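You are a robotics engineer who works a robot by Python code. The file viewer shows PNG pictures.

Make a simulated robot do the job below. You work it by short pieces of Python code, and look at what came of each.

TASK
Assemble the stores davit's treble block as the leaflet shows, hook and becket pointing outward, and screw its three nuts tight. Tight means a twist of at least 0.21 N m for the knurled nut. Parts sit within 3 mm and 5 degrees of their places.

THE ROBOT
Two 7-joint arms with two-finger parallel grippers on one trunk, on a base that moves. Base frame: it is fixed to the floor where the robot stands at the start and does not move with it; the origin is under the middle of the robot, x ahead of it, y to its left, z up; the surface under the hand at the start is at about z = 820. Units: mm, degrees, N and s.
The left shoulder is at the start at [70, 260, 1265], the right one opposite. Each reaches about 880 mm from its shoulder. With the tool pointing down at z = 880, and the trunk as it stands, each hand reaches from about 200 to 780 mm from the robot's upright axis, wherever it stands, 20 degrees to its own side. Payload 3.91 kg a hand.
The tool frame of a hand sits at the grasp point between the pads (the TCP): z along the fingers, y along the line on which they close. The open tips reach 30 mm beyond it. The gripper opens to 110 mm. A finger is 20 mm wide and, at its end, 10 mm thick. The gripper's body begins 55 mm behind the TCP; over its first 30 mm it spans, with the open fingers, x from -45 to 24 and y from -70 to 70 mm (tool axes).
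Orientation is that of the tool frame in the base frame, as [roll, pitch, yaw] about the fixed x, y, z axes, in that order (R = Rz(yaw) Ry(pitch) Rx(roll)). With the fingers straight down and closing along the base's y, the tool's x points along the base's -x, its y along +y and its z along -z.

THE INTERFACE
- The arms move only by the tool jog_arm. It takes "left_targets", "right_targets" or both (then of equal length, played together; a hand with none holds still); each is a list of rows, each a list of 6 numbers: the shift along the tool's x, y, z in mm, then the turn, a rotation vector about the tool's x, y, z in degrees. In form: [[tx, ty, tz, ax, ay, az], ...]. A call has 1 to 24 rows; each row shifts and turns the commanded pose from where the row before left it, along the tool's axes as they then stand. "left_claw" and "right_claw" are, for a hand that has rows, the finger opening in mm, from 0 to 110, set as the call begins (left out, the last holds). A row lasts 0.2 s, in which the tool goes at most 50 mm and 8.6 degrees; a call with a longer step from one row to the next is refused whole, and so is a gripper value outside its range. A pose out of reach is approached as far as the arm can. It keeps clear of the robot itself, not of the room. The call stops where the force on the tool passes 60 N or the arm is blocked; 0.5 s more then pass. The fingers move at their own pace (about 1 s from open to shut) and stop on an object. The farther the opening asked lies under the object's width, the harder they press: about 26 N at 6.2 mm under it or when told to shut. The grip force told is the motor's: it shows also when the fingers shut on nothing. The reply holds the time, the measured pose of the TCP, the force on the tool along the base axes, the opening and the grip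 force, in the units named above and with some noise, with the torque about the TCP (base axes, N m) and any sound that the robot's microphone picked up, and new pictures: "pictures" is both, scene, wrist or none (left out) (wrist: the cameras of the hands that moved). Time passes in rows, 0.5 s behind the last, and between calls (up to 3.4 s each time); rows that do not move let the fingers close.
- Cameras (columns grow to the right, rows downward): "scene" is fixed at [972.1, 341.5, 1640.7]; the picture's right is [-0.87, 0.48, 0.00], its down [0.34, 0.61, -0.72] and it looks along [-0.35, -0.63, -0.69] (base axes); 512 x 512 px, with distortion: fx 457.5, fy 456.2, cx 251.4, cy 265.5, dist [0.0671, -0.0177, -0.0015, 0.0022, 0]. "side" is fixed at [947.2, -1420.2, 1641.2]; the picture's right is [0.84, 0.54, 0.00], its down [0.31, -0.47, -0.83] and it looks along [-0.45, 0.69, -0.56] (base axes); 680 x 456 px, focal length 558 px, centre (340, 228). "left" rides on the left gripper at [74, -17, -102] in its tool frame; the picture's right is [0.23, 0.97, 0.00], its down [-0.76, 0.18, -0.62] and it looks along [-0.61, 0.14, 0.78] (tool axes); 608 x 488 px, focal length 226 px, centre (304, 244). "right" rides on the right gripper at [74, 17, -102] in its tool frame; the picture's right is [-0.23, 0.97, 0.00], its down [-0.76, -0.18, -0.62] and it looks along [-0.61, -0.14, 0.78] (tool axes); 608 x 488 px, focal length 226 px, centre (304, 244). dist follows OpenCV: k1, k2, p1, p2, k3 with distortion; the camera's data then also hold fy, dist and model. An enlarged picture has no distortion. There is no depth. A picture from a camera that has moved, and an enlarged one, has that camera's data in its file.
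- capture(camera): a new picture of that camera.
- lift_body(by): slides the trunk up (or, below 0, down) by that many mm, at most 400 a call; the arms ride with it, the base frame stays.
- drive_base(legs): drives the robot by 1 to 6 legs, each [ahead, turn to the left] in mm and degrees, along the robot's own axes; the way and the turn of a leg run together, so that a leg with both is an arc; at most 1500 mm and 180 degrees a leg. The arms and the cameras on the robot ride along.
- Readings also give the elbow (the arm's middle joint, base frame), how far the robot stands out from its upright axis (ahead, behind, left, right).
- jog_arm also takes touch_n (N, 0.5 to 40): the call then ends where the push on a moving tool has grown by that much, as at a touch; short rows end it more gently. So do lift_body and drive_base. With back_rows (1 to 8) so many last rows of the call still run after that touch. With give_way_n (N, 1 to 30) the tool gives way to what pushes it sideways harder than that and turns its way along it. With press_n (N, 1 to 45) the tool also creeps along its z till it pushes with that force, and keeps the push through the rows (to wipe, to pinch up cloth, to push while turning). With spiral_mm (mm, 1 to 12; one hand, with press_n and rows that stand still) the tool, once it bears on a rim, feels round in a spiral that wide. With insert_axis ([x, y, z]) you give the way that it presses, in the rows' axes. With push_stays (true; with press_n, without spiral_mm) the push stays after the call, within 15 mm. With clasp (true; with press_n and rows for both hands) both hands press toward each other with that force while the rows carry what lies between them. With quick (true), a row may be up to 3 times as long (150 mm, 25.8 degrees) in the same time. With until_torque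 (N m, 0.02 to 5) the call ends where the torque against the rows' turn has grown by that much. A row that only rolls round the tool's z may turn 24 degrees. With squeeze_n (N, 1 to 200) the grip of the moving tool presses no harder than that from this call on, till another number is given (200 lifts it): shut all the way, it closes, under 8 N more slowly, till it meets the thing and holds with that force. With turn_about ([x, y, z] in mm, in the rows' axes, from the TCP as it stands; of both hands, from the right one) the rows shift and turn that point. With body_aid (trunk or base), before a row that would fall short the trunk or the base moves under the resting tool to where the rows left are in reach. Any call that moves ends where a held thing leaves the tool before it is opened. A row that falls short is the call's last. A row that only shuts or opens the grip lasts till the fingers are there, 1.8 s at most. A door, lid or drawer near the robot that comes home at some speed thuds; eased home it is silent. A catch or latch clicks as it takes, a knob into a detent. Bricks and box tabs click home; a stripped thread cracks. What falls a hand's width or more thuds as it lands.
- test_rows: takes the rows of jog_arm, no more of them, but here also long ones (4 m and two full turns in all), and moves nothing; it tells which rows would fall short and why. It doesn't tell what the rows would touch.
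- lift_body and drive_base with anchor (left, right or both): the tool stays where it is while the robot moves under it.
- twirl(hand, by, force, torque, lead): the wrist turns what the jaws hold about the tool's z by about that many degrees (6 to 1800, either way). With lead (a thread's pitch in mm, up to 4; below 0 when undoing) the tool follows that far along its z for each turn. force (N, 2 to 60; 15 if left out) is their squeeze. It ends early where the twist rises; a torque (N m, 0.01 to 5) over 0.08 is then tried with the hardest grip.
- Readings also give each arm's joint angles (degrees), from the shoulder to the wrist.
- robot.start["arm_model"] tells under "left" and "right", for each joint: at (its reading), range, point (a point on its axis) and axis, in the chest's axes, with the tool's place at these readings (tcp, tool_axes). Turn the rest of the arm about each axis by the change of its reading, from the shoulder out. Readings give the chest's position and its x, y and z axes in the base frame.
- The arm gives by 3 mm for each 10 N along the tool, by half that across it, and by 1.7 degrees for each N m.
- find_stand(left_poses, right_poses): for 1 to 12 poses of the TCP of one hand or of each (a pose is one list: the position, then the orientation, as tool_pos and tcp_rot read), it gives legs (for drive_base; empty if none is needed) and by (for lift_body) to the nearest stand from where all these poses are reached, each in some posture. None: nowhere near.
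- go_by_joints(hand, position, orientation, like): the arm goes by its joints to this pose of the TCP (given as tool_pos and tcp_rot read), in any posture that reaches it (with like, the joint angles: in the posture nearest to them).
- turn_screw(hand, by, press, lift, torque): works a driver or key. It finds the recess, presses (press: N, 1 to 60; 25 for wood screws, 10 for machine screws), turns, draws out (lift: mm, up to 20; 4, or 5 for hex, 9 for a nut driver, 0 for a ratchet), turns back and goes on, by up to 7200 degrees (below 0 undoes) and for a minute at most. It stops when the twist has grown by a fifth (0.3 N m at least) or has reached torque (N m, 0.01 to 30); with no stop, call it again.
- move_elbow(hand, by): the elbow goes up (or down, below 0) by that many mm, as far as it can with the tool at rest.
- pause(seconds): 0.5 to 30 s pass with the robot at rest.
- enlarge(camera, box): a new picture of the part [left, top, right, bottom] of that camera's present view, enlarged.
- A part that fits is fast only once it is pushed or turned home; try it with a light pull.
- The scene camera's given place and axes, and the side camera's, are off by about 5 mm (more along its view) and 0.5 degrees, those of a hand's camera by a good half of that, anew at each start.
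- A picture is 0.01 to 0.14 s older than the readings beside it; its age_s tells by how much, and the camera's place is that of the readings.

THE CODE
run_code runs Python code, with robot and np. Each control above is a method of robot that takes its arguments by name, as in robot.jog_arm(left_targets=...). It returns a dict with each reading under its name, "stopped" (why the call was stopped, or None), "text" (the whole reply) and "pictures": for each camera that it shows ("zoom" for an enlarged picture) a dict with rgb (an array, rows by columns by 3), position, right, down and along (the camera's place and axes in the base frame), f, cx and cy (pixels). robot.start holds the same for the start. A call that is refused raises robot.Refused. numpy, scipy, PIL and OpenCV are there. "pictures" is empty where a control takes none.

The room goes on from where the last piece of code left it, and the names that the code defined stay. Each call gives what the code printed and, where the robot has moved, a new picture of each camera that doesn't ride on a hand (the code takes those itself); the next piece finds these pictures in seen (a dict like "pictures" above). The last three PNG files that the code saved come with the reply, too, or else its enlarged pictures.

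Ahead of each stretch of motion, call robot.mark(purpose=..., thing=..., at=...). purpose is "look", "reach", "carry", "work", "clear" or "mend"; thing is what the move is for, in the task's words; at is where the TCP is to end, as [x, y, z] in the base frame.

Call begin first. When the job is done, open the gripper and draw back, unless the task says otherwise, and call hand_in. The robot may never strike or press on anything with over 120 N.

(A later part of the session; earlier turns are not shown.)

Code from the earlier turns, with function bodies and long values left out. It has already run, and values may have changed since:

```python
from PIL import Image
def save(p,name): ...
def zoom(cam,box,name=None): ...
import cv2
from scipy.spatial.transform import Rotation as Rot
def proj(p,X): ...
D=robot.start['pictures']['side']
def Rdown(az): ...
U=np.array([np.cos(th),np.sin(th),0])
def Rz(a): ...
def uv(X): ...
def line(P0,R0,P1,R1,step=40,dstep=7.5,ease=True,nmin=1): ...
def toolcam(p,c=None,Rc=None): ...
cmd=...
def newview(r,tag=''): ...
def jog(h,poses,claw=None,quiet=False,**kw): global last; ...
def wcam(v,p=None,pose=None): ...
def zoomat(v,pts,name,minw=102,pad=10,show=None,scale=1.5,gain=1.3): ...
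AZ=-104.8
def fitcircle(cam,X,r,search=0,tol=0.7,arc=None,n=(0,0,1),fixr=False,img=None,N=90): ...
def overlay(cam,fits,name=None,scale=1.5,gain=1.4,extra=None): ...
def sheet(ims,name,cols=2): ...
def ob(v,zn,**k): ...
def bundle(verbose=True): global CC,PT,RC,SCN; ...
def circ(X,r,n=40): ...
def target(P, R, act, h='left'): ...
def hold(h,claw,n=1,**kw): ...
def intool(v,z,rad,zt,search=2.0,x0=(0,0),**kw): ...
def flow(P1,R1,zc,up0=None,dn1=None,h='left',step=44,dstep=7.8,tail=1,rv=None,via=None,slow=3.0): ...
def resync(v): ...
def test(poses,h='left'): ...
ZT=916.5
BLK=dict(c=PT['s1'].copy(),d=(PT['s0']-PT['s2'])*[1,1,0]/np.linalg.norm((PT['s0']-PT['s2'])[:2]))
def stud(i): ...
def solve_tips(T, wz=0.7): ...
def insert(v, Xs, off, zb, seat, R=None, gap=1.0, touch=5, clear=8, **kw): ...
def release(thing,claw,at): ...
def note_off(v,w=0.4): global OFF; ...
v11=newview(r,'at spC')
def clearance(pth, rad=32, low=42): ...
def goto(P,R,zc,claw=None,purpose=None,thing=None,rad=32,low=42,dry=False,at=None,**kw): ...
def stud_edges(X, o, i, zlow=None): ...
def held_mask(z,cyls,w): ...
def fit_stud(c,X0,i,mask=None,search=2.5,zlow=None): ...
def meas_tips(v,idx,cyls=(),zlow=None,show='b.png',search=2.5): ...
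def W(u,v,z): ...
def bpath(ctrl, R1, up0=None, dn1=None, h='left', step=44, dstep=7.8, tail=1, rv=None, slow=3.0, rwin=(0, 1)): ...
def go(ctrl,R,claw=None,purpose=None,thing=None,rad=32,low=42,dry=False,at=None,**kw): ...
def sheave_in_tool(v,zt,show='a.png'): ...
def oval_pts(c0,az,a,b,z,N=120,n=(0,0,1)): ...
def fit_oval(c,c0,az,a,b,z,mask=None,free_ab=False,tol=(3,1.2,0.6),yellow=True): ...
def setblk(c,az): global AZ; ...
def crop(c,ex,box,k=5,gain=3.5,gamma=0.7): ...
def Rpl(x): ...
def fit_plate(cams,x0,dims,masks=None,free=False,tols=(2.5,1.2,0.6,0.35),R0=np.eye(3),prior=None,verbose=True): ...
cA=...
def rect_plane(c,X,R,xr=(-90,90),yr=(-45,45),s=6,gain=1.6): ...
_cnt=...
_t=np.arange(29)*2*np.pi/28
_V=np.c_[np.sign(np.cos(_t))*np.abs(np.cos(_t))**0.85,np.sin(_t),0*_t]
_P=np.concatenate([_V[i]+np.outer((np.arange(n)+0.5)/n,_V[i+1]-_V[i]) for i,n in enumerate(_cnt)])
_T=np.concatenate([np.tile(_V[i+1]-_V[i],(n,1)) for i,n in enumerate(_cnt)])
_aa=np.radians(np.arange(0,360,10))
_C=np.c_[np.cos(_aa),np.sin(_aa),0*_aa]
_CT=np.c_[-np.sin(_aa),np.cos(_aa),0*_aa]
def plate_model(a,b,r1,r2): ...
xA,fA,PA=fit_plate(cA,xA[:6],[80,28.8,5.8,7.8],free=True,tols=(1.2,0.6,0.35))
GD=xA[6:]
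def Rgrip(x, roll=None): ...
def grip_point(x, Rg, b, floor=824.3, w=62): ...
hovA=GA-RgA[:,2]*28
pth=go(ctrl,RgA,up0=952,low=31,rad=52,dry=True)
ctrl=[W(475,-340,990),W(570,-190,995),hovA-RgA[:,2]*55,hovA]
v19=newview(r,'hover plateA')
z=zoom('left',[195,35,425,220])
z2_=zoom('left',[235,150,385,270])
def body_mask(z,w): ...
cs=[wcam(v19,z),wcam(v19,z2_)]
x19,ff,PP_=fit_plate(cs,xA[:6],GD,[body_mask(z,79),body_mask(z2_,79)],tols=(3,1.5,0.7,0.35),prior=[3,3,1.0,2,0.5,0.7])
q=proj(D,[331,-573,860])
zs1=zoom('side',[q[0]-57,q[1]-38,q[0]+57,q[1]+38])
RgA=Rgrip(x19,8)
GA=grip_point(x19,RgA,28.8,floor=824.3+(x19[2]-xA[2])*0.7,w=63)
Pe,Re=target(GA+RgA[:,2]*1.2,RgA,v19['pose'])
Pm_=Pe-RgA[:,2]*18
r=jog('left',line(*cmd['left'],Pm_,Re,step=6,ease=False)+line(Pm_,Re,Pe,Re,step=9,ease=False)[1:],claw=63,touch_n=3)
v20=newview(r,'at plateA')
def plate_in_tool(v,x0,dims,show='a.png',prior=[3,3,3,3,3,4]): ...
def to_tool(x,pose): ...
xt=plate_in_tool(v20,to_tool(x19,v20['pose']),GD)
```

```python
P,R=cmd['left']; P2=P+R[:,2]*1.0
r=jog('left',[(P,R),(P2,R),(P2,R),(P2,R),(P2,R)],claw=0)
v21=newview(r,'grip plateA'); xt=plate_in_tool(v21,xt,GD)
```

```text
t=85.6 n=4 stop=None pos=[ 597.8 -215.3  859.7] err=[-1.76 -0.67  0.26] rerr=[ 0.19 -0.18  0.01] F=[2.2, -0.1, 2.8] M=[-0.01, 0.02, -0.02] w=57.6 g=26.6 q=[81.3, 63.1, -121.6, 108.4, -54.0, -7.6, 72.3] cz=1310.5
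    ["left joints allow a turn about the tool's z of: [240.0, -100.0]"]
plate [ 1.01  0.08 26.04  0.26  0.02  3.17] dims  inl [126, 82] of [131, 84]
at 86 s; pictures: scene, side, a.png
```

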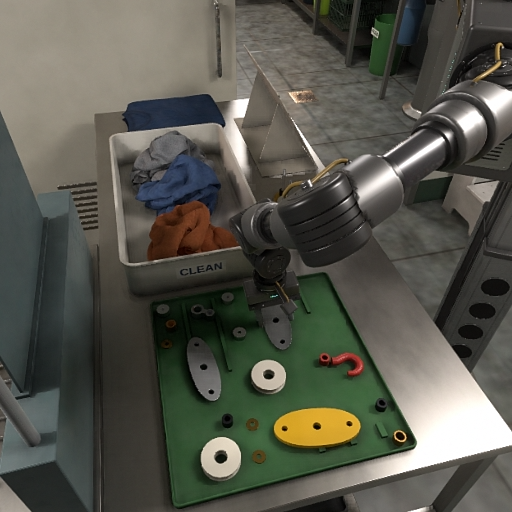

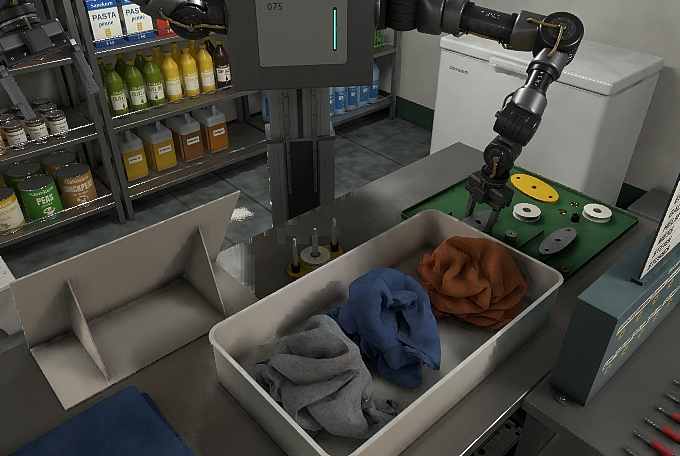

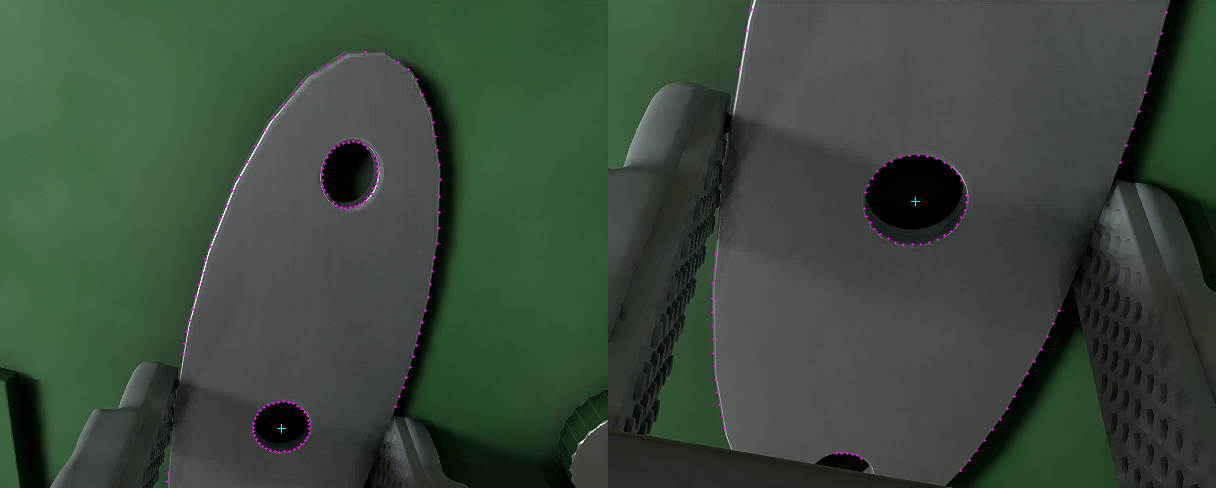

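```python
FL=np.diag([1.,-1,-1])
def tool_for_plate(xt,ctop,az):
    Rt=Rz(az)@(FL@Rpl(xt)).T; return np.asarray(ctop)-Rt@xt[:3],Rt
OFF=np.array([-1.0,-0.3,0.8])
Ph,Rh=tool_for_plate(xt,np.r_[BLK['c'][:2],ZT+4.2+9],77.0); print(Ph,Rh[:,2])
ctrl=[W(625,-85,975),W(565,-190,998),W(475,-340,985),Ph+[0,0,22],Ph]
r=go(ctrl,Rh,up0=890,low=33,rad=85,purpose='carry',thing='grey plate',at=[331.7,-573.4,880],rwin=(0.05,0.8))
v22=newview(r,'hover plate on studs'); note_off(v22); xt=plate_in_tool(v22,xt,GD)
za=zoomat(v22,[stud(0)],'s0'); zb=zoomat(v22,[stud(1)],'s1')
sheet([overlay(wcam(v22,z),[],None,1,1.6,np.r_[circ(stud(0),3),circ(stud(1),3)]) for z in (za,zb)],'b.png')
```

```text
[ 329.99 -574.05  955.69] [ 0.05 -0.01 -1.  ]
rows 17 clear(basket,studs,tray) (15, 13, 34) every row is in reach
t=89.4 n=17 stop=None pos=[ 328.5 -574.2  951.7] err=[-2.49 -0.45 -3.19] rerr=[ 0.25 -0.09  0.06] F=[0.7, 0.1, -2.4] M=[0.0, 0.03, -0.01] w=57.6 g=25.8 q=[91.7, -6.0, -112.9, 92.9, -69.2, -1.5, 134.2] cz=1310.8
    ["left joints allow a turn about the tool's z of: [320.0, -40.0]"]
plate [ 1.09  0.11 25.86  0.44 -0.38  4.12] dims  inl [121, 80] of [132, 82]
at 89 s; pictures: scene, side, a.png, b.png
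```

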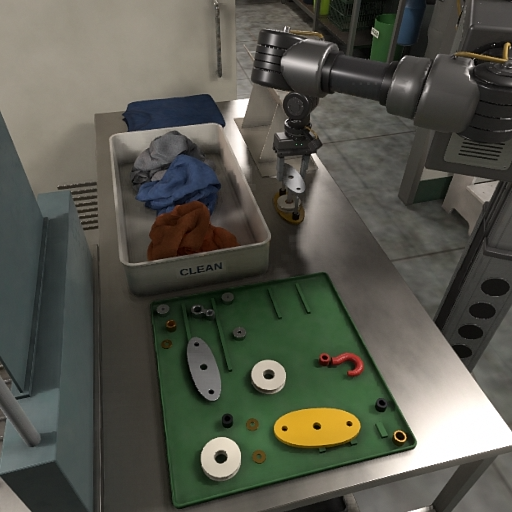

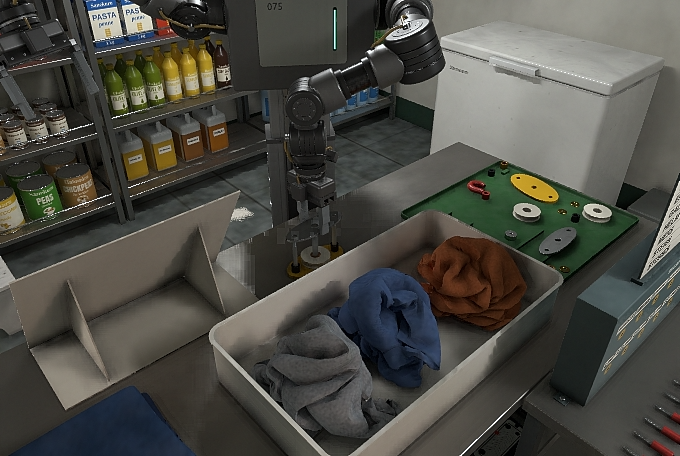

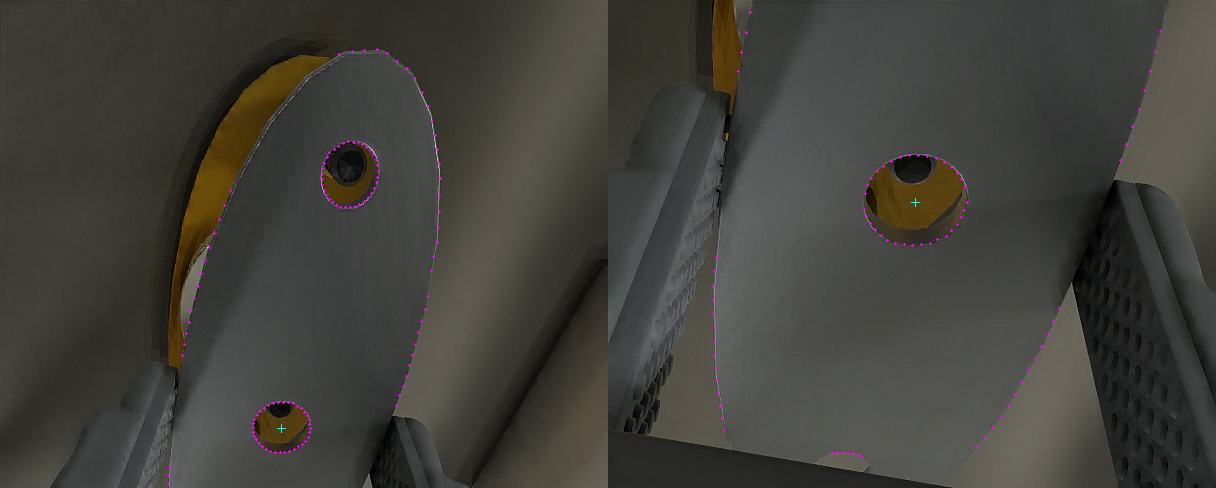

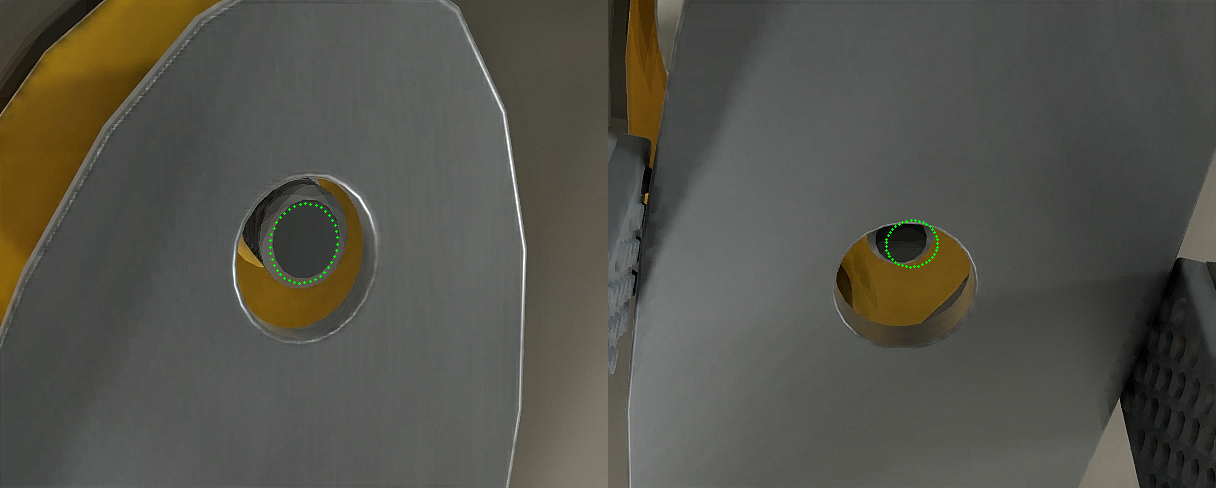

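```python
def plate_mask(z,xt,dims,th):
    c=toolcam(z); R=FL@Rpl(xt); m=np.zeros(z['rgb'].shape[:2],np.uint8)
    cv2.fillPoly(m,[proj(c,xt[:3]+(_V*[dims[0],dims[1],0])@R.T).astype(np.int32)],1)
    for x0,r_ in ((60,dims[2]-0.25),(0,dims[3]-0.3)):
        a=np.zeros_like(m);b=np.zeros_like(m)
        cv2.fillPoly(a,[proj(c,xt[:3]+(_C*r_+[x0,0,0])@R.T).astype(np.int32)],1); cv2.fillPoly(b,[proj(c,xt[:3]+(_C*r_+[x0,0,-th])@R.T).astype(np.int32)],1)
        m[(a&b)>0]=0
    return cv2.dilate(m,np.ones((5,5),np.uint8))
def tips_through(v,xt,dims,th,show='b.png',search=2.0):
    out={};ims=[]
    for i in (0,1):
        z=v['z'].get(f's{i}') or zoomat(v,[stud(i)],f's{i}'); c=wcam(v,z); f=fit_stud(c,stud(i),i,plate_mask(z,xt,dims,th),search)
        q=proj(c,f['X']); im=overlay(c,[f],None,2.5,2.0); x=int(np.clip(q[0]*2.5-250,0,1020)); y=int(np.clip(q[1]*2.5-250,0,720)); ims.append(im[y:y+500,x:x+500])
        print('tip',i,f['X'],'score',round(f['sc'],2),'seen',round(f['frac'],2),'d',f['X']-stud(i)); out[i]=f; f['o']=c['position']
    sheet(ims,show); return out
T=tips_through(v22,xt,GD,4.2); cb_,db_=solve_tips(T)
P,R=v22['pose']; Rp=R@FL@Rpl(xt); print('plate now',P+R@xt[:3],Rot.from_matrix(Rp).as_euler('ZYX',degrees=True))
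q=proj(D,[331,-573,880]); zs1=zoom('side',[q[0]-57,q[1]-38,q[0]+57,q[1]+38]); Image.fromarray(np.clip(zs1['rgb']*1.5,0,255).astype(np.uint8)).resize((1020,684),Image.LANCZOS).save('a.png')
```

```text
tip 0 [ 345.34 -514.56  916.5 ] score 6.0 seen 0.98 d [0.14 0.38 0.  ]
tip 1 [ 330.44 -572.74  916.5 ] score 6.39 seen 0.41 d [-1.26  0.66  0.  ]
block here [ 330.44 -572.68  916.6 ] az 75.64 k 0.9993
plate now [ 330.33 -573.41  926.5 ] [77.29 -0.59  1.02]
at 89 s; pictures: b.png, a.png
```

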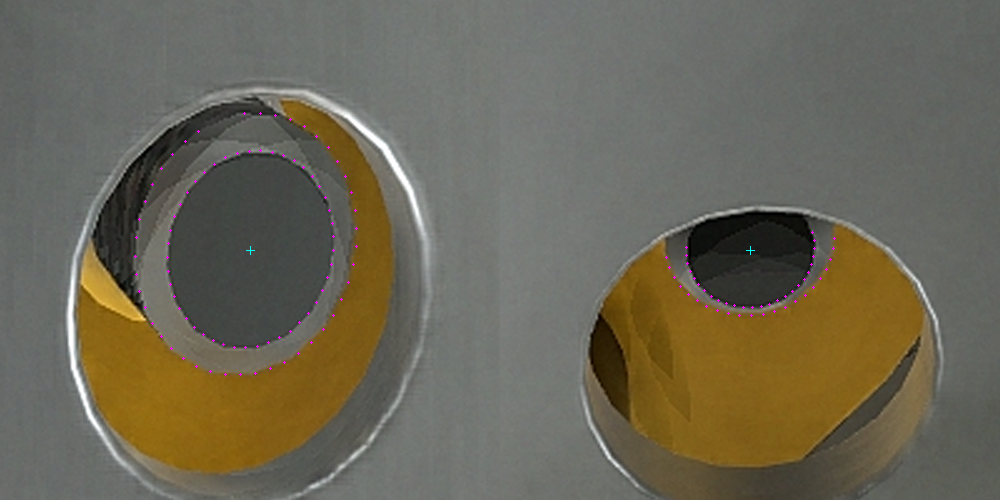

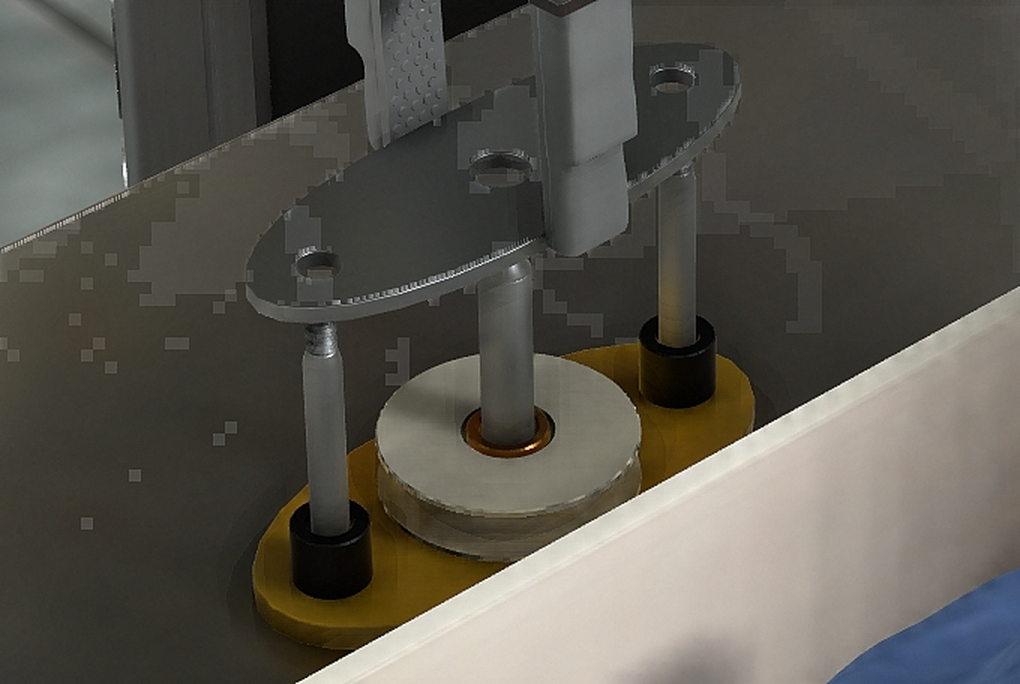

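```python
def plate_down(v,xt,c,az,ztop,touch=6,first=2.0):
    Pe,Re=tool_for_plate(xt,np.r_[c[:2],ztop+c[2]-ZT],az); Pe,Re=target(Pe,Re,v['pose']); P0,R0=cmd['left']
    Pm_=np.r_[Pe[:2],P0[2]-first]
    pth=line(P0,R0,Pm_,Re,ease=False,nmin=2)+[(Pm_-[0,0,2],Re),(Pm_-[0,0,6],Re)]+line(Pm_-[0,0,6],Re,Pe,Re,step=10,ease=False)[1:]
    return jog('left',pth,touch_n=touch)
setblk(cb_,75.6)
r=plate_down(v22,xt,cb_,75.64,854.8)
v23=newview(r,'plate down')
if r['stopped']: resync(v23)
xt2=plate_in_tool(v23,xt,GD); P,R=v23['pose']; print('plate now',P+R@xt2[:3],Rot.from_matrix(R@FL@Rpl(xt2)).as_euler('ZYX',degrees=True))
def sideview(z=870,name='b.png',k=1.5):
    q=proj(D,[331,-573,z]); zs1=zoom('side',[q[0]-57,q[1]-38,q[0]+57,q[1]+38]); Image.fromarray(np.clip(zs1['rgb']*1.5,0,255).astype(np.uint8)).resize((int(680*k),int(456*k)),Image.LANCZOS).save(name); return zs1
_=sideview()
```

```text
t=93.2 n=11 stop=None pos=[ 330.3 -572.   879.1] err=[-0.39  0.6  -4.17] rerr=[0.1  0.17 0.22] F=[-1.5, -0.1, -2.4] M=[0.0, 0.06, 0.06] w=57.6 g=26.0 q=[84.5, -7.8, -119.5, 86.6, -63.1, -7.3, 129.0] cz=1313.1
    ["left joints allow a turn about the tool's z of: [310.0, -50.0]"]
plate [ 1.13 -0.11 25.65  0.42 -0.37  2.92] dims  inl [90, 58] of [98, 64]
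plate now [ 331.92 -572.17  855.08] [75.77  0.12 -1.06]
at 93 s; pictures: scene, side, a.png, b.png
```

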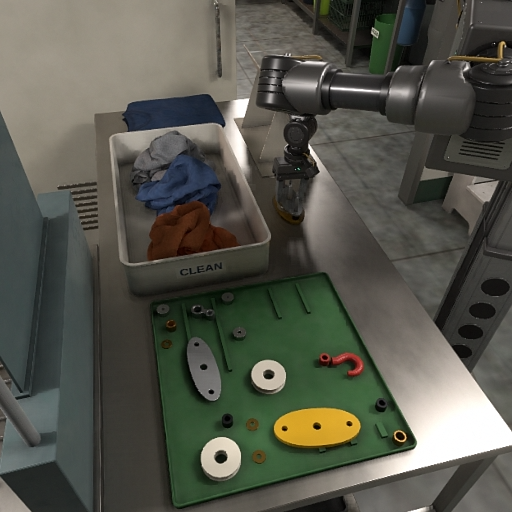

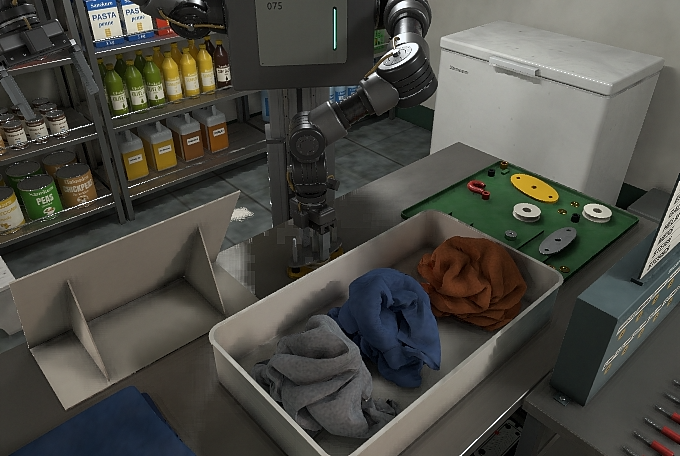

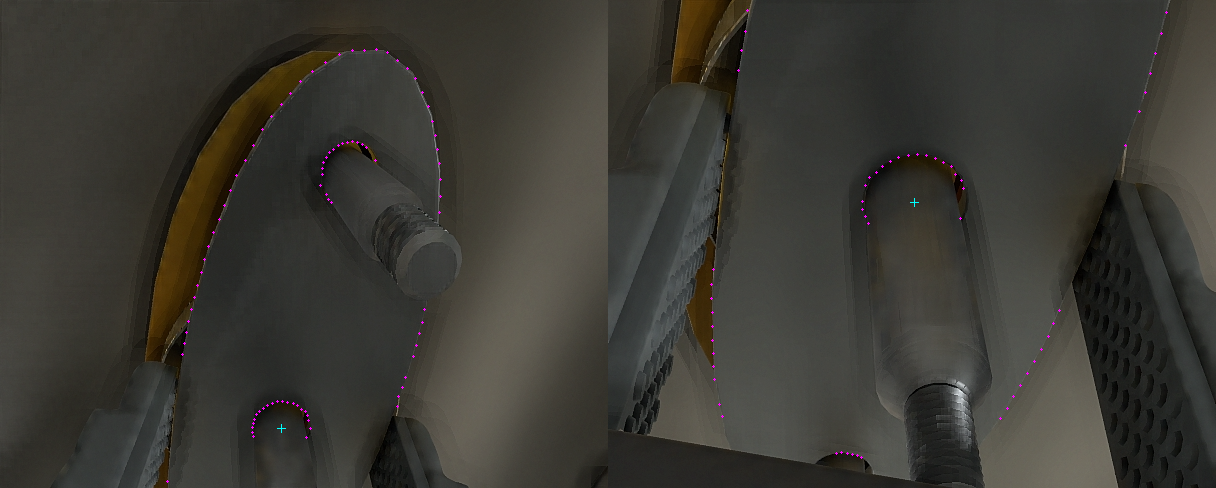

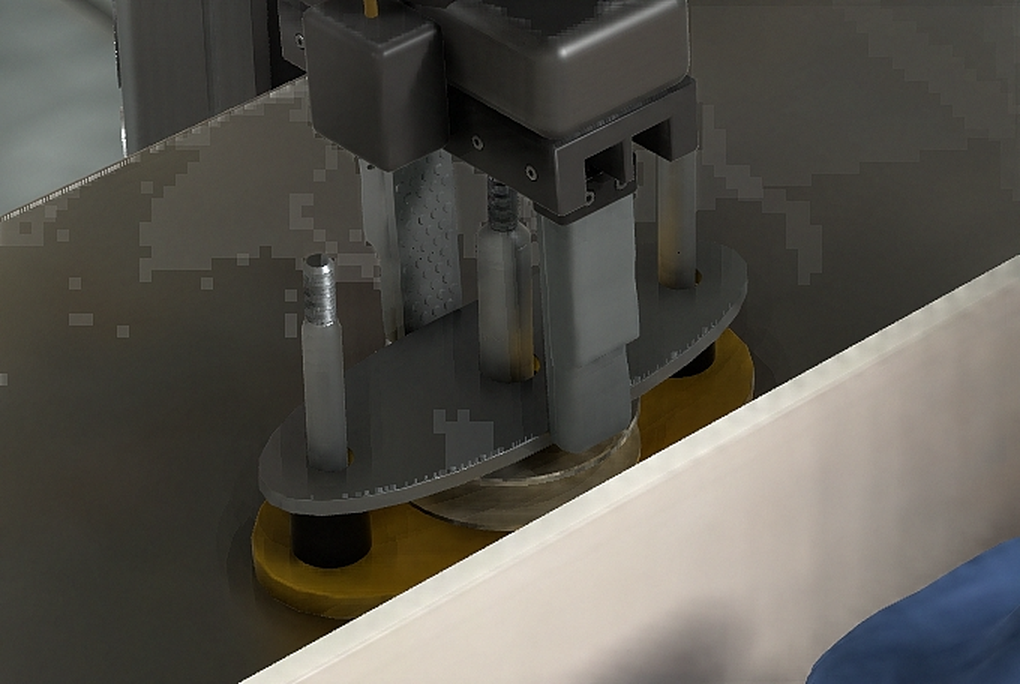

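```python
note_off(v23,1.0) if False else None
OFF=v23['pose'][0]-v23['cmd'][0]+[0.3,0,0.7]; print(OFF)
release('grey plate',68,[331,-573,960])
OFF=np.array([-1.0,0.0,0.0])
d=PT['bk_l']-PT['bk_s']; azb=np.degrees(np.arctan2(d[1],d[0])); print(azb,np.linalg.norm(d))
Rb=Rdown(azb+180); Xb=PT['bk_s']
ctrl=[W(500,-380,1000),W(680,-200,1010),[*Xb[:2],945],[*Xb[:2],888]]
r=go(ctrl,Rb,up0=962,low=31,rad=46,claw=None,purpose='reach',thing='becket',at=[*Xb[:2],863.5],rwin=(0.0,0.9))
v24=newview(r,'hover becket'); print(v24['pose'][0]-cmd['left'][0])
z=zoomat(v24,np.r_[circ(PT['bk_s'],13),circ(PT['bk_l'],17)],'p',pad=6); c=wcam(v24,z)
fs=fitcircle(c,[*Xb[:2],841.2],5.56,search=3,tol=0.4); fl=fitcircle(c,[*PT['bk_l'][:2],842.2],15,search=3,tol=0.8); print(fs['X'],fs['r'],fs['frac'],fl['X'],fl['r'],fl['frac']); overlay(c,[fs,fl],'a.png')
_=sideview(); save(v24['full'],'c.png')
```

```text
[-0.32 -0.04 -1.89]
-48.88912513396432 30.941714259530517
rows 24 clear(basket,studs,tray) (9, 18, 32) every row is in reach
t=99.6 n=24 stop=None pos=[ 718.6 -299.2  884.2] err=[-1.13  1.29 -3.8 ] rerr=[ 0.15  0.13 -0.01] F=[0.2, -0.1, -1.4] M=[-0.01, 0.05, 0.0] w=67.6 g=0.1 q=[90.1, 50.8, -126.1, 86.0, -54.2, 2.5, -54.4] cz=1305.4
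    ["left joints allow a turn about the tool's z of: [120.0, -240.0]"]
[-0.18  1.47 -2.63]
[ 719.91 -299.84  841.2 ] 5.552257632269691 1.0 [ 740.49 -323.49  842.2 ] 14.741380028735001 0.7444444444444445
at 100 s; pictures: scene, side, a.png, b.png, c.png
```

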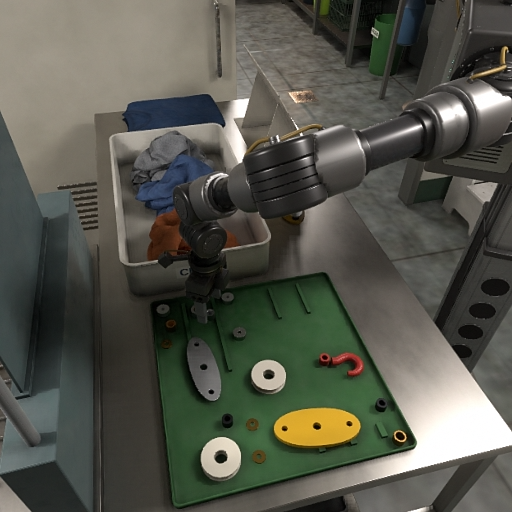

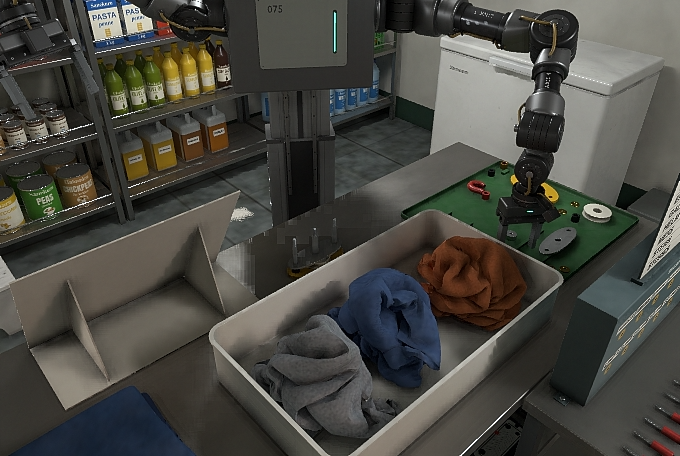

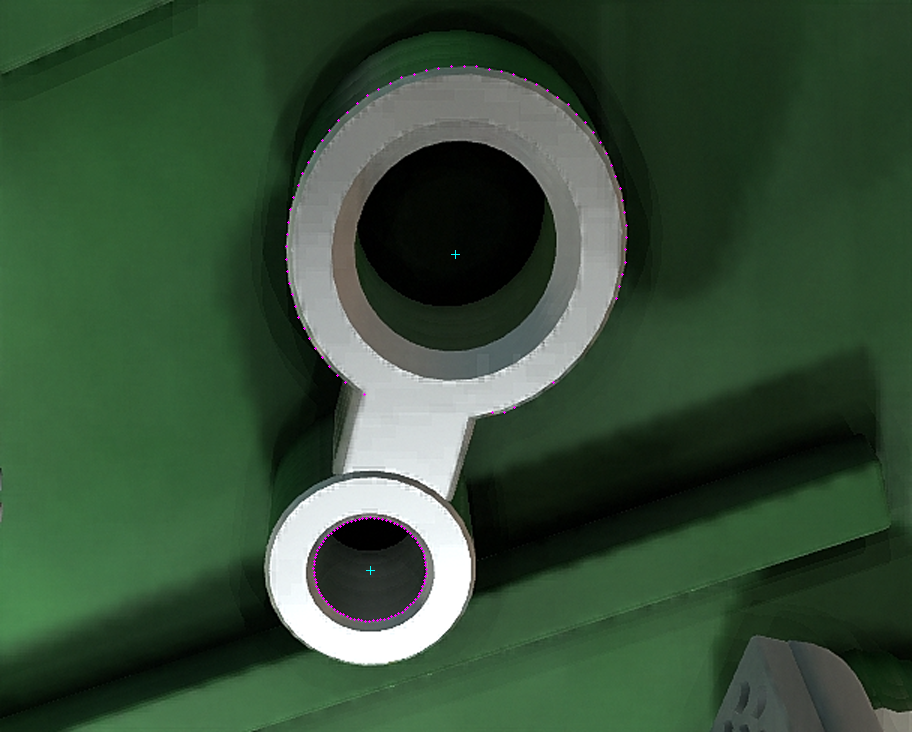

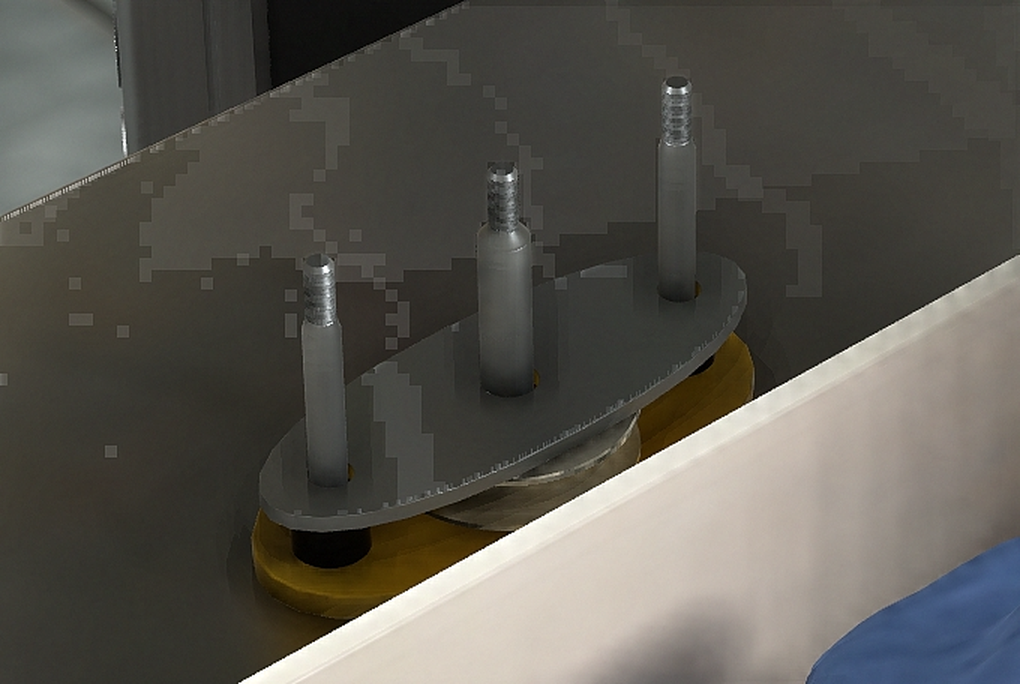

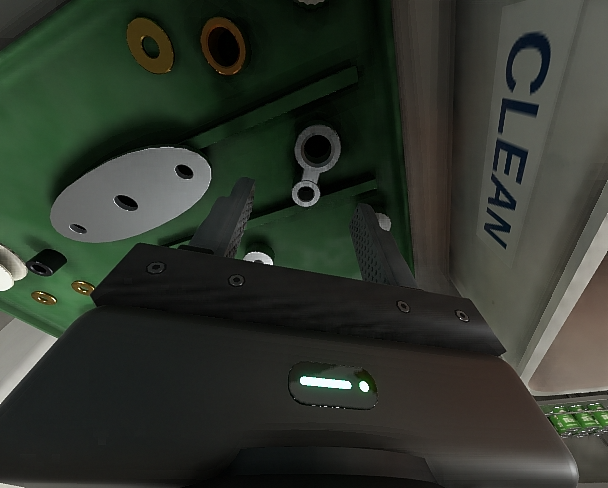

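```python
fl=fitcircle(c,[*fl['X'][:2],841.2],10.7,search=1,tol=0.4); print(fl['X'],fl['r'],fl['frac'])
ob(v24,'p',bk_s=proj(c,fs['X']+[0,0,0.9]),bk_l=proj(c,fl['X']))
z=zoomat(v24,np.r_[circ(PT['bushC'],13),circ(PT['washC'],14)],'q',pad=6); c=wcam(v24,z)
f1=fitcircle(c,[*PT['bushC'][:2],841.2],7.55,search=3,tol=0.4); f2=fitcircle(c,[*PT['washC'][:2],826.3],12,search=3,tol=0.5); f3=fitcircle(c,f2['X'],4.4,search=0.5,tol=0.5)
print(f1['X'],f1['r'],f1['frac'],f2['X'],f2['r'],f2['frac'],f3['X'],f3['r'],f3['frac']); overlay(c,[f1,f2,f3],'a.png')
ob(v24,'q',bushC=proj(c,f1['X']+[0,0,1]),washC=proj(c,f3['X']))
z=zoom('left',[40,115,220,260]); v24['z']['plateB']=z
cB=[wcam(v24,z),wcam(v11,v11['z']['plateB'],v11['adj']),wcam(v11,v11['z']['plateB2'],v11['adj'])]
d=PT['pB_w']-PT['pB_e']; x0=np.r_[PT['pB_c'],np.degrees(np.arctan2(d[1],d[0])),-np.degrees(np.arcsin(d[2]/np.linalg.norm(d))),-11]
xb1,ff,_=fit_plate(cB[:1],x0,GD,tols=(3,1.5,0.7,0.35)); xb2,_,_=fit_plate(cB[1:],x0,GD,[body_mask(v11['z']['plateB'],34),body_mask(v11['z']['plateB2'],34)],tols=(3,1.5,0.7,0.35))
overlay(cB[0],ff,'b.png')
ob(v24,'plateB',**{k:proj(cB[0],xb1[:3]+Rpl(xb1)[:,0]*s) for k,s in (('pB_w',60),('pB_c',0),('pB_e',-60))})
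ob(v19,'plate',**{k:proj(wcam(v19,v19['z']['plate']),x19[:3]+Rpl(x19)[:,0]*s) for k,s in (('pA_w',60),('pA_c',0),('pA_e',-60))})
bundle()
```

```text
[ 740.04 -323.32  841.2 ] 10.930562568136379 0.9666666666666667
[ 809.   -312.32  841.2 ] 7.505690246408835 1.0 [ 835.05 -276.8   826.3 ] 11.804773231044303 0.9888888888888889 [ 835.1  -276.81  826.3 ] 4.53314528109497 0.9777777777777777
plate [ 791.82 -178.34  833.27   79.51    1.    -10.6 ] dims  inl [238] of [239]
plate [ 790.66 -179.95  833.27   79.46    1.08  -11.04] dims  inl [148, 133] of [151, 140]
mount [-0.71 -1.02 -3.78 -0.39  0.03 -0.36] sd [0.4  0.28 0.53 0.1  0.08 0.06] pad 0.748042310668814 9.946650532151743 scene [ 1.44 -5.16  0.7   0.05  0.55 -0.19] rms 0.5085864661391652 max 2.785130886218923
[[ 0.13  0.07 -0.01  0.01 -0.01  0.02]
 [ 0.15  0.31  0.26  0.01 -0.02  0.  ]
 [ 0.25 -0.34  0.44 -0.01  0.02  0.04]
 [-0.41  0.48 -0.26  0.    0.   -0.  ]
 [-0.22 -0.28  0.15 -0.    0.    0.01]
 [ 0.77 -0.68 -0.22 -0.01 -0.02 -0.07]
 [-0.08  0.28 -0.2   0.    0.   -0.01]
 [ 0.45  0.12  0.46 -0.    0.01  0.02]
 [-0.61 -0.19 -0.23 -0.    0.01 -0.  ]
 [ 0.3   0.95 -0.24  0.01 -0.   -0.02]
 [-0.81 -0.58 -0.1   0.01 -0.    0.03]]
bk_l [ 739.06 -323.79  840.27] [ 794.96 -138.16]
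bk_s [ 718.71 -300.32  841.09] [ 769.6  -120.21]
bushA [ 447.79 -231.87  842.36] [ 490.18 -118.36]
bushC [ 808.53 -312.67  840.84] [ 859.77 -110.78]
nutA [ 659.52 -327.38  836.77] [ 718.57 -160.61]
nutB [ 684.44 -221.33  836.64] [717.47 -51.68]
nutC [ 807.67 -366.02  836.34] [ 871.67 -162.8 ]
pA_c [ 594.88 -212.99  834.78] [628.51 -64.94]
pA_e [ 576.36 -270.3   836.07] [ 624.2  -125.01]
pA_w [ 613.33 -155.86  833.47] [632.81  -5.06]
pB_c [ 790.93 -179.39  833.84] [810.89  14.45]
pB_e [ 780.   -238.44  835.  ] [814.36 -45.5 ]
pB_w [ 801.9  -120.26  832.74] [807.44  74.49]
s0 [ 346.77 -514.87  917.39] [ 459.58 -417.29]
s1 [ 331.42 -572.87  917.08] [ 458.51 -477.28]
s2 [ 315.96 -630.95  917.19] [ 457.34 -537.37]
sheaveA [ 494.77 -165.04  841.11] [519.85 -42.26]
spA [ 472.84 -276.98  842.08] [ 525.26 -156.19]
washC [ 834.64 -277.02  825.63] [876.62 -69.93]
at 100 s; pictures: a.png, b.png
```

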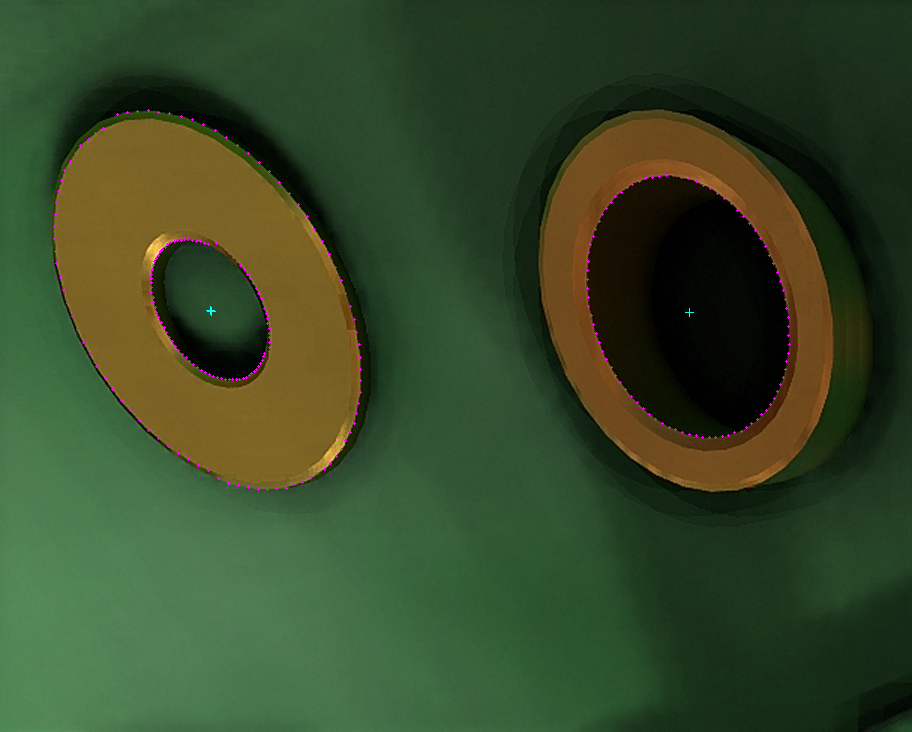

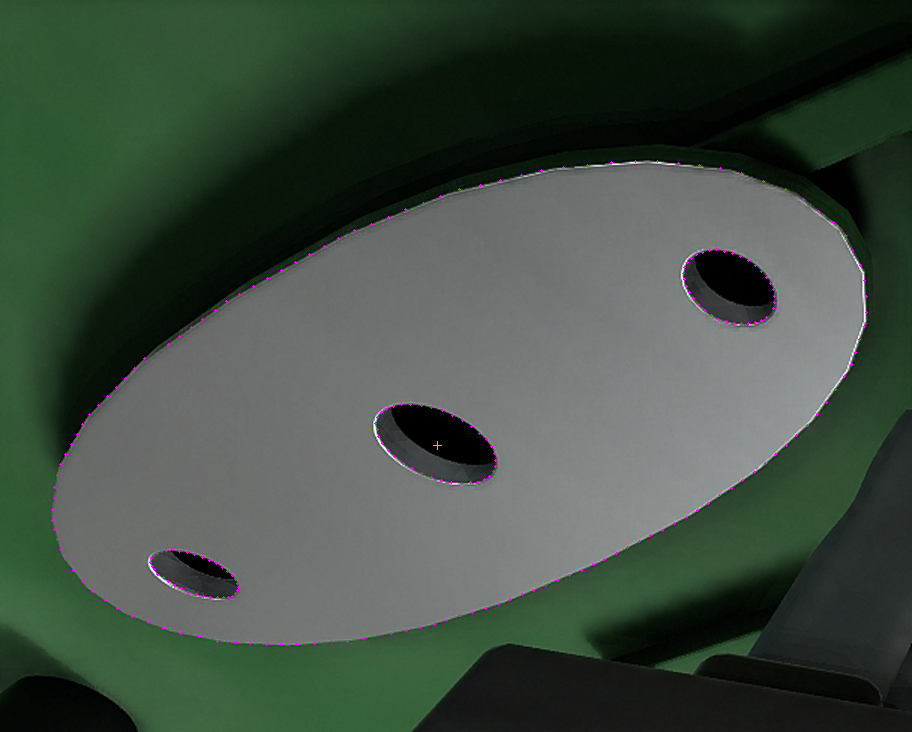

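```python
ZT=917.0
d=PT['bk_l']-PT['bk_s']; azb=np.degrees(np.arctan2(d[1],d[0])); Rb=Rdown(azb+180)
tp=target([*PT['bk_s'][:2],832.6+30],Rb,v24['adj'])
r=jog('left',line(*cmd['left'],*tp,step=8),claw=31,touch_n=3)
if r['stopped']:
    v=newview(r,'touch'); resync(v); print('touched',v['pose'][0])
r=hold('left',0)
v25=newview(r,'grip becket'); print(v25['pose'][0],v25['pose'][0]-cmd['left'][0])
def becket_in_tool(v,zt,show='a.png'):
    z=zoom('left',[240,110,385,226]); v['z']['held']=z
    fs,c=intool(v,z,5.56,zt,search=2.5,tol=0.4); fl=fitcircle(c,[31,0,zt],10.93,search=3,tol=0.4)
    d=fl['X']-fs['X']; print('eye',fs['X'],round(fs['r'],3),round(fs['frac'],2),'ring',fl['X'],round(fl['r'],3),round(fl['frac'],2),'len',round(np.linalg.norm(d),2),'ang',round(np.degrees(np.arctan2(d[1],d[0])),2)); overlay(c,[fs,fl],show,gain=1.2); return fs,fl
zt=v25['pose'][0][2]-840.2; fs,fl=becket_in_tool(v25,zt)
```

```text
t=100.9 n=4 stop=None pos=[ 718.8 -300.4  862.5] err=[-0.9   0.8  -2.83] rerr=[0.29 0.21 0.02] F=[0.5, -0.1, 0.2] M=[0.01, 0.03, 0.01] w=30.4 g=0.2 q=[86.1, 50.1, -123.9, 83.4, -53.2, 1.5, -55.8] cz=1303.8
    ["left joints allow a turn about the tool's z of: [120.0, -240.0]"]
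t=101.7 n=1 stop=None pos=[ 718.9 -300.6  862.3] err=[-0.8   0.6  -3.03] rerr=[0.36 0.14 0.02] F=[0.8, 0.8, -0.1] M=[-0.01, -0.02, 0.0] w=20.2 g=26.2 q=[86.1, 50.0, -123.9, 83.3, -53.2, 1.6, -55.8] cz=1303.7
    ["left joints allow a turn about the tool's z of: [120.0, -240.0]"]
[ 719.32 -300.64  862.92] [-0.38  0.56 -2.41]
eye [ 0.15  0.12 22.72] 5.618 1.0 ring [31.36 -0.33 22.72] 11.054 0.97 len 31.22 ang -0.83
at 102 s; pictures: scene, side, a.png
```

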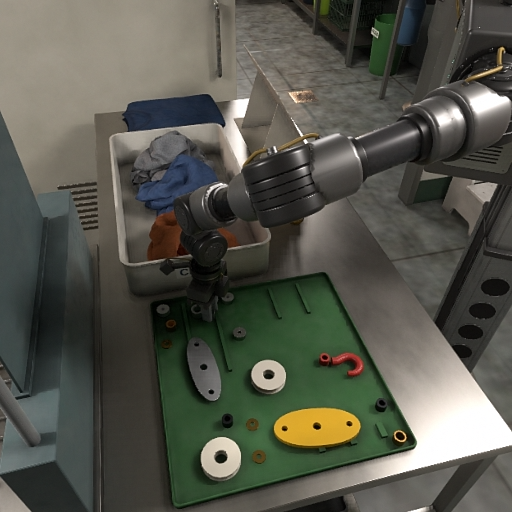

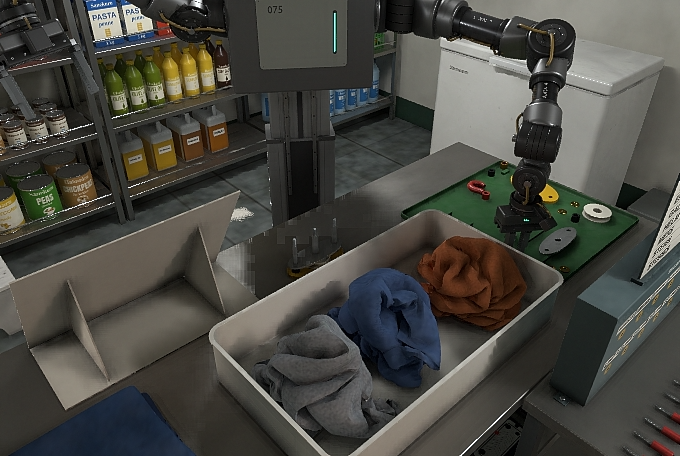

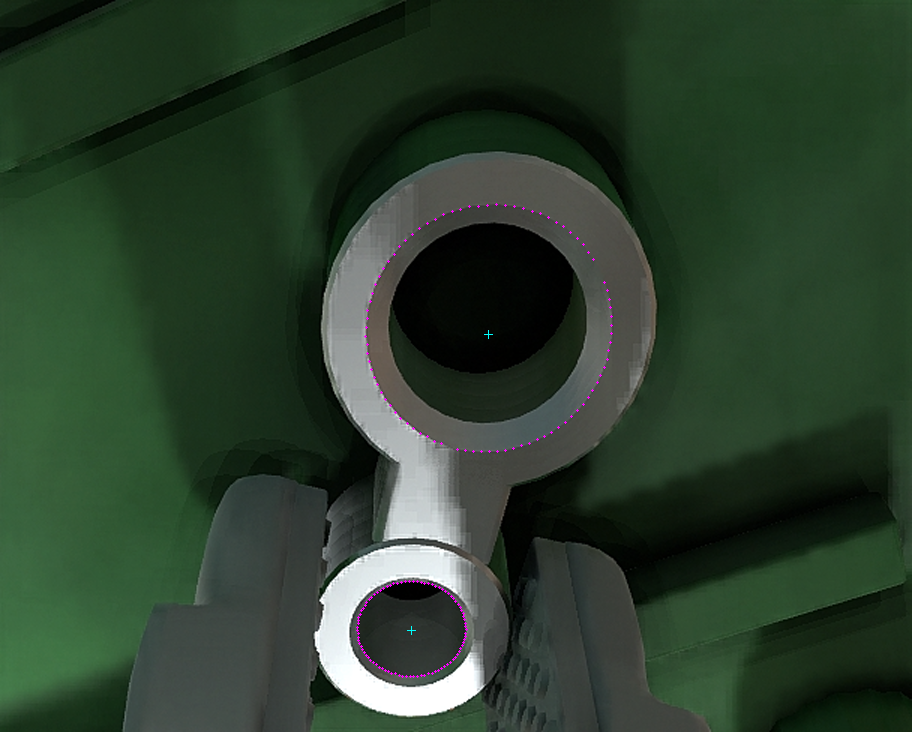

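```python
OFF=np.array([-0.6,0.2,-2.0]); setblk([331.3,-572.4],75.7)
Ph=stud(0)+U*11+[0,0,39+22]
ctrl=[[*PT['bk_s'][:2],960],W(680,-200,1020),W(520,-380,1005),Ph+[0,0,10],Ph]
r=go(ctrl,Rdown(AZ-0.8),up0=885,low=40,rad=46,purpose='carry',thing='becket',at=[*stud(0)[:2],890],rwin=(0.12,0.95))
v26=newview(r,'hover s0 becket'); note_off(v26)
fs,fl=becket_in_tool(v26,21.8)
T=meas_tips(v26,[0],[(fs['X'][0],fs['X'][1],10.5,21,39),(fl['X'][0],fl['X'][1],15,21,39),(14,0,6,21,39)],zlow=860); save(v26['full'],'c.png')
```

```text
rows 22 clear(basket,studs,tray) (17, 25, 32) every row is in reach
t=106.3 n=22 stop=None pos=[ 357.8 -518.1  976.7] err=[ 0.4  -1.02 -3.3 ] rerr=[ 0.1  -0.03  0.  ] F=[0.7, 0.5, -1.3] M=[0.01, -0.01, 0.03] w=20.2 g=26.4 q=[94.1, 4.8, -109.8, 108.0, -70.3, -2.0, 135.6] cz=1308.2
    ["left joints allow a turn about the tool's z of: [320.0, -40.0]"]
eye [ 0.67 -0.01 21.8 ] 5.586 0.88 ring [31.66 -0.47 21.8 ] 10.984 0.92 len 31.0 ang -0.86
tip 0 [ 346.08 -514.66  917.  ] score 4.09 seen 0.8 d [-0.04 -0.4   0.  ]
at 106 s; pictures: scene, side, a.png, b.png, c.png
```

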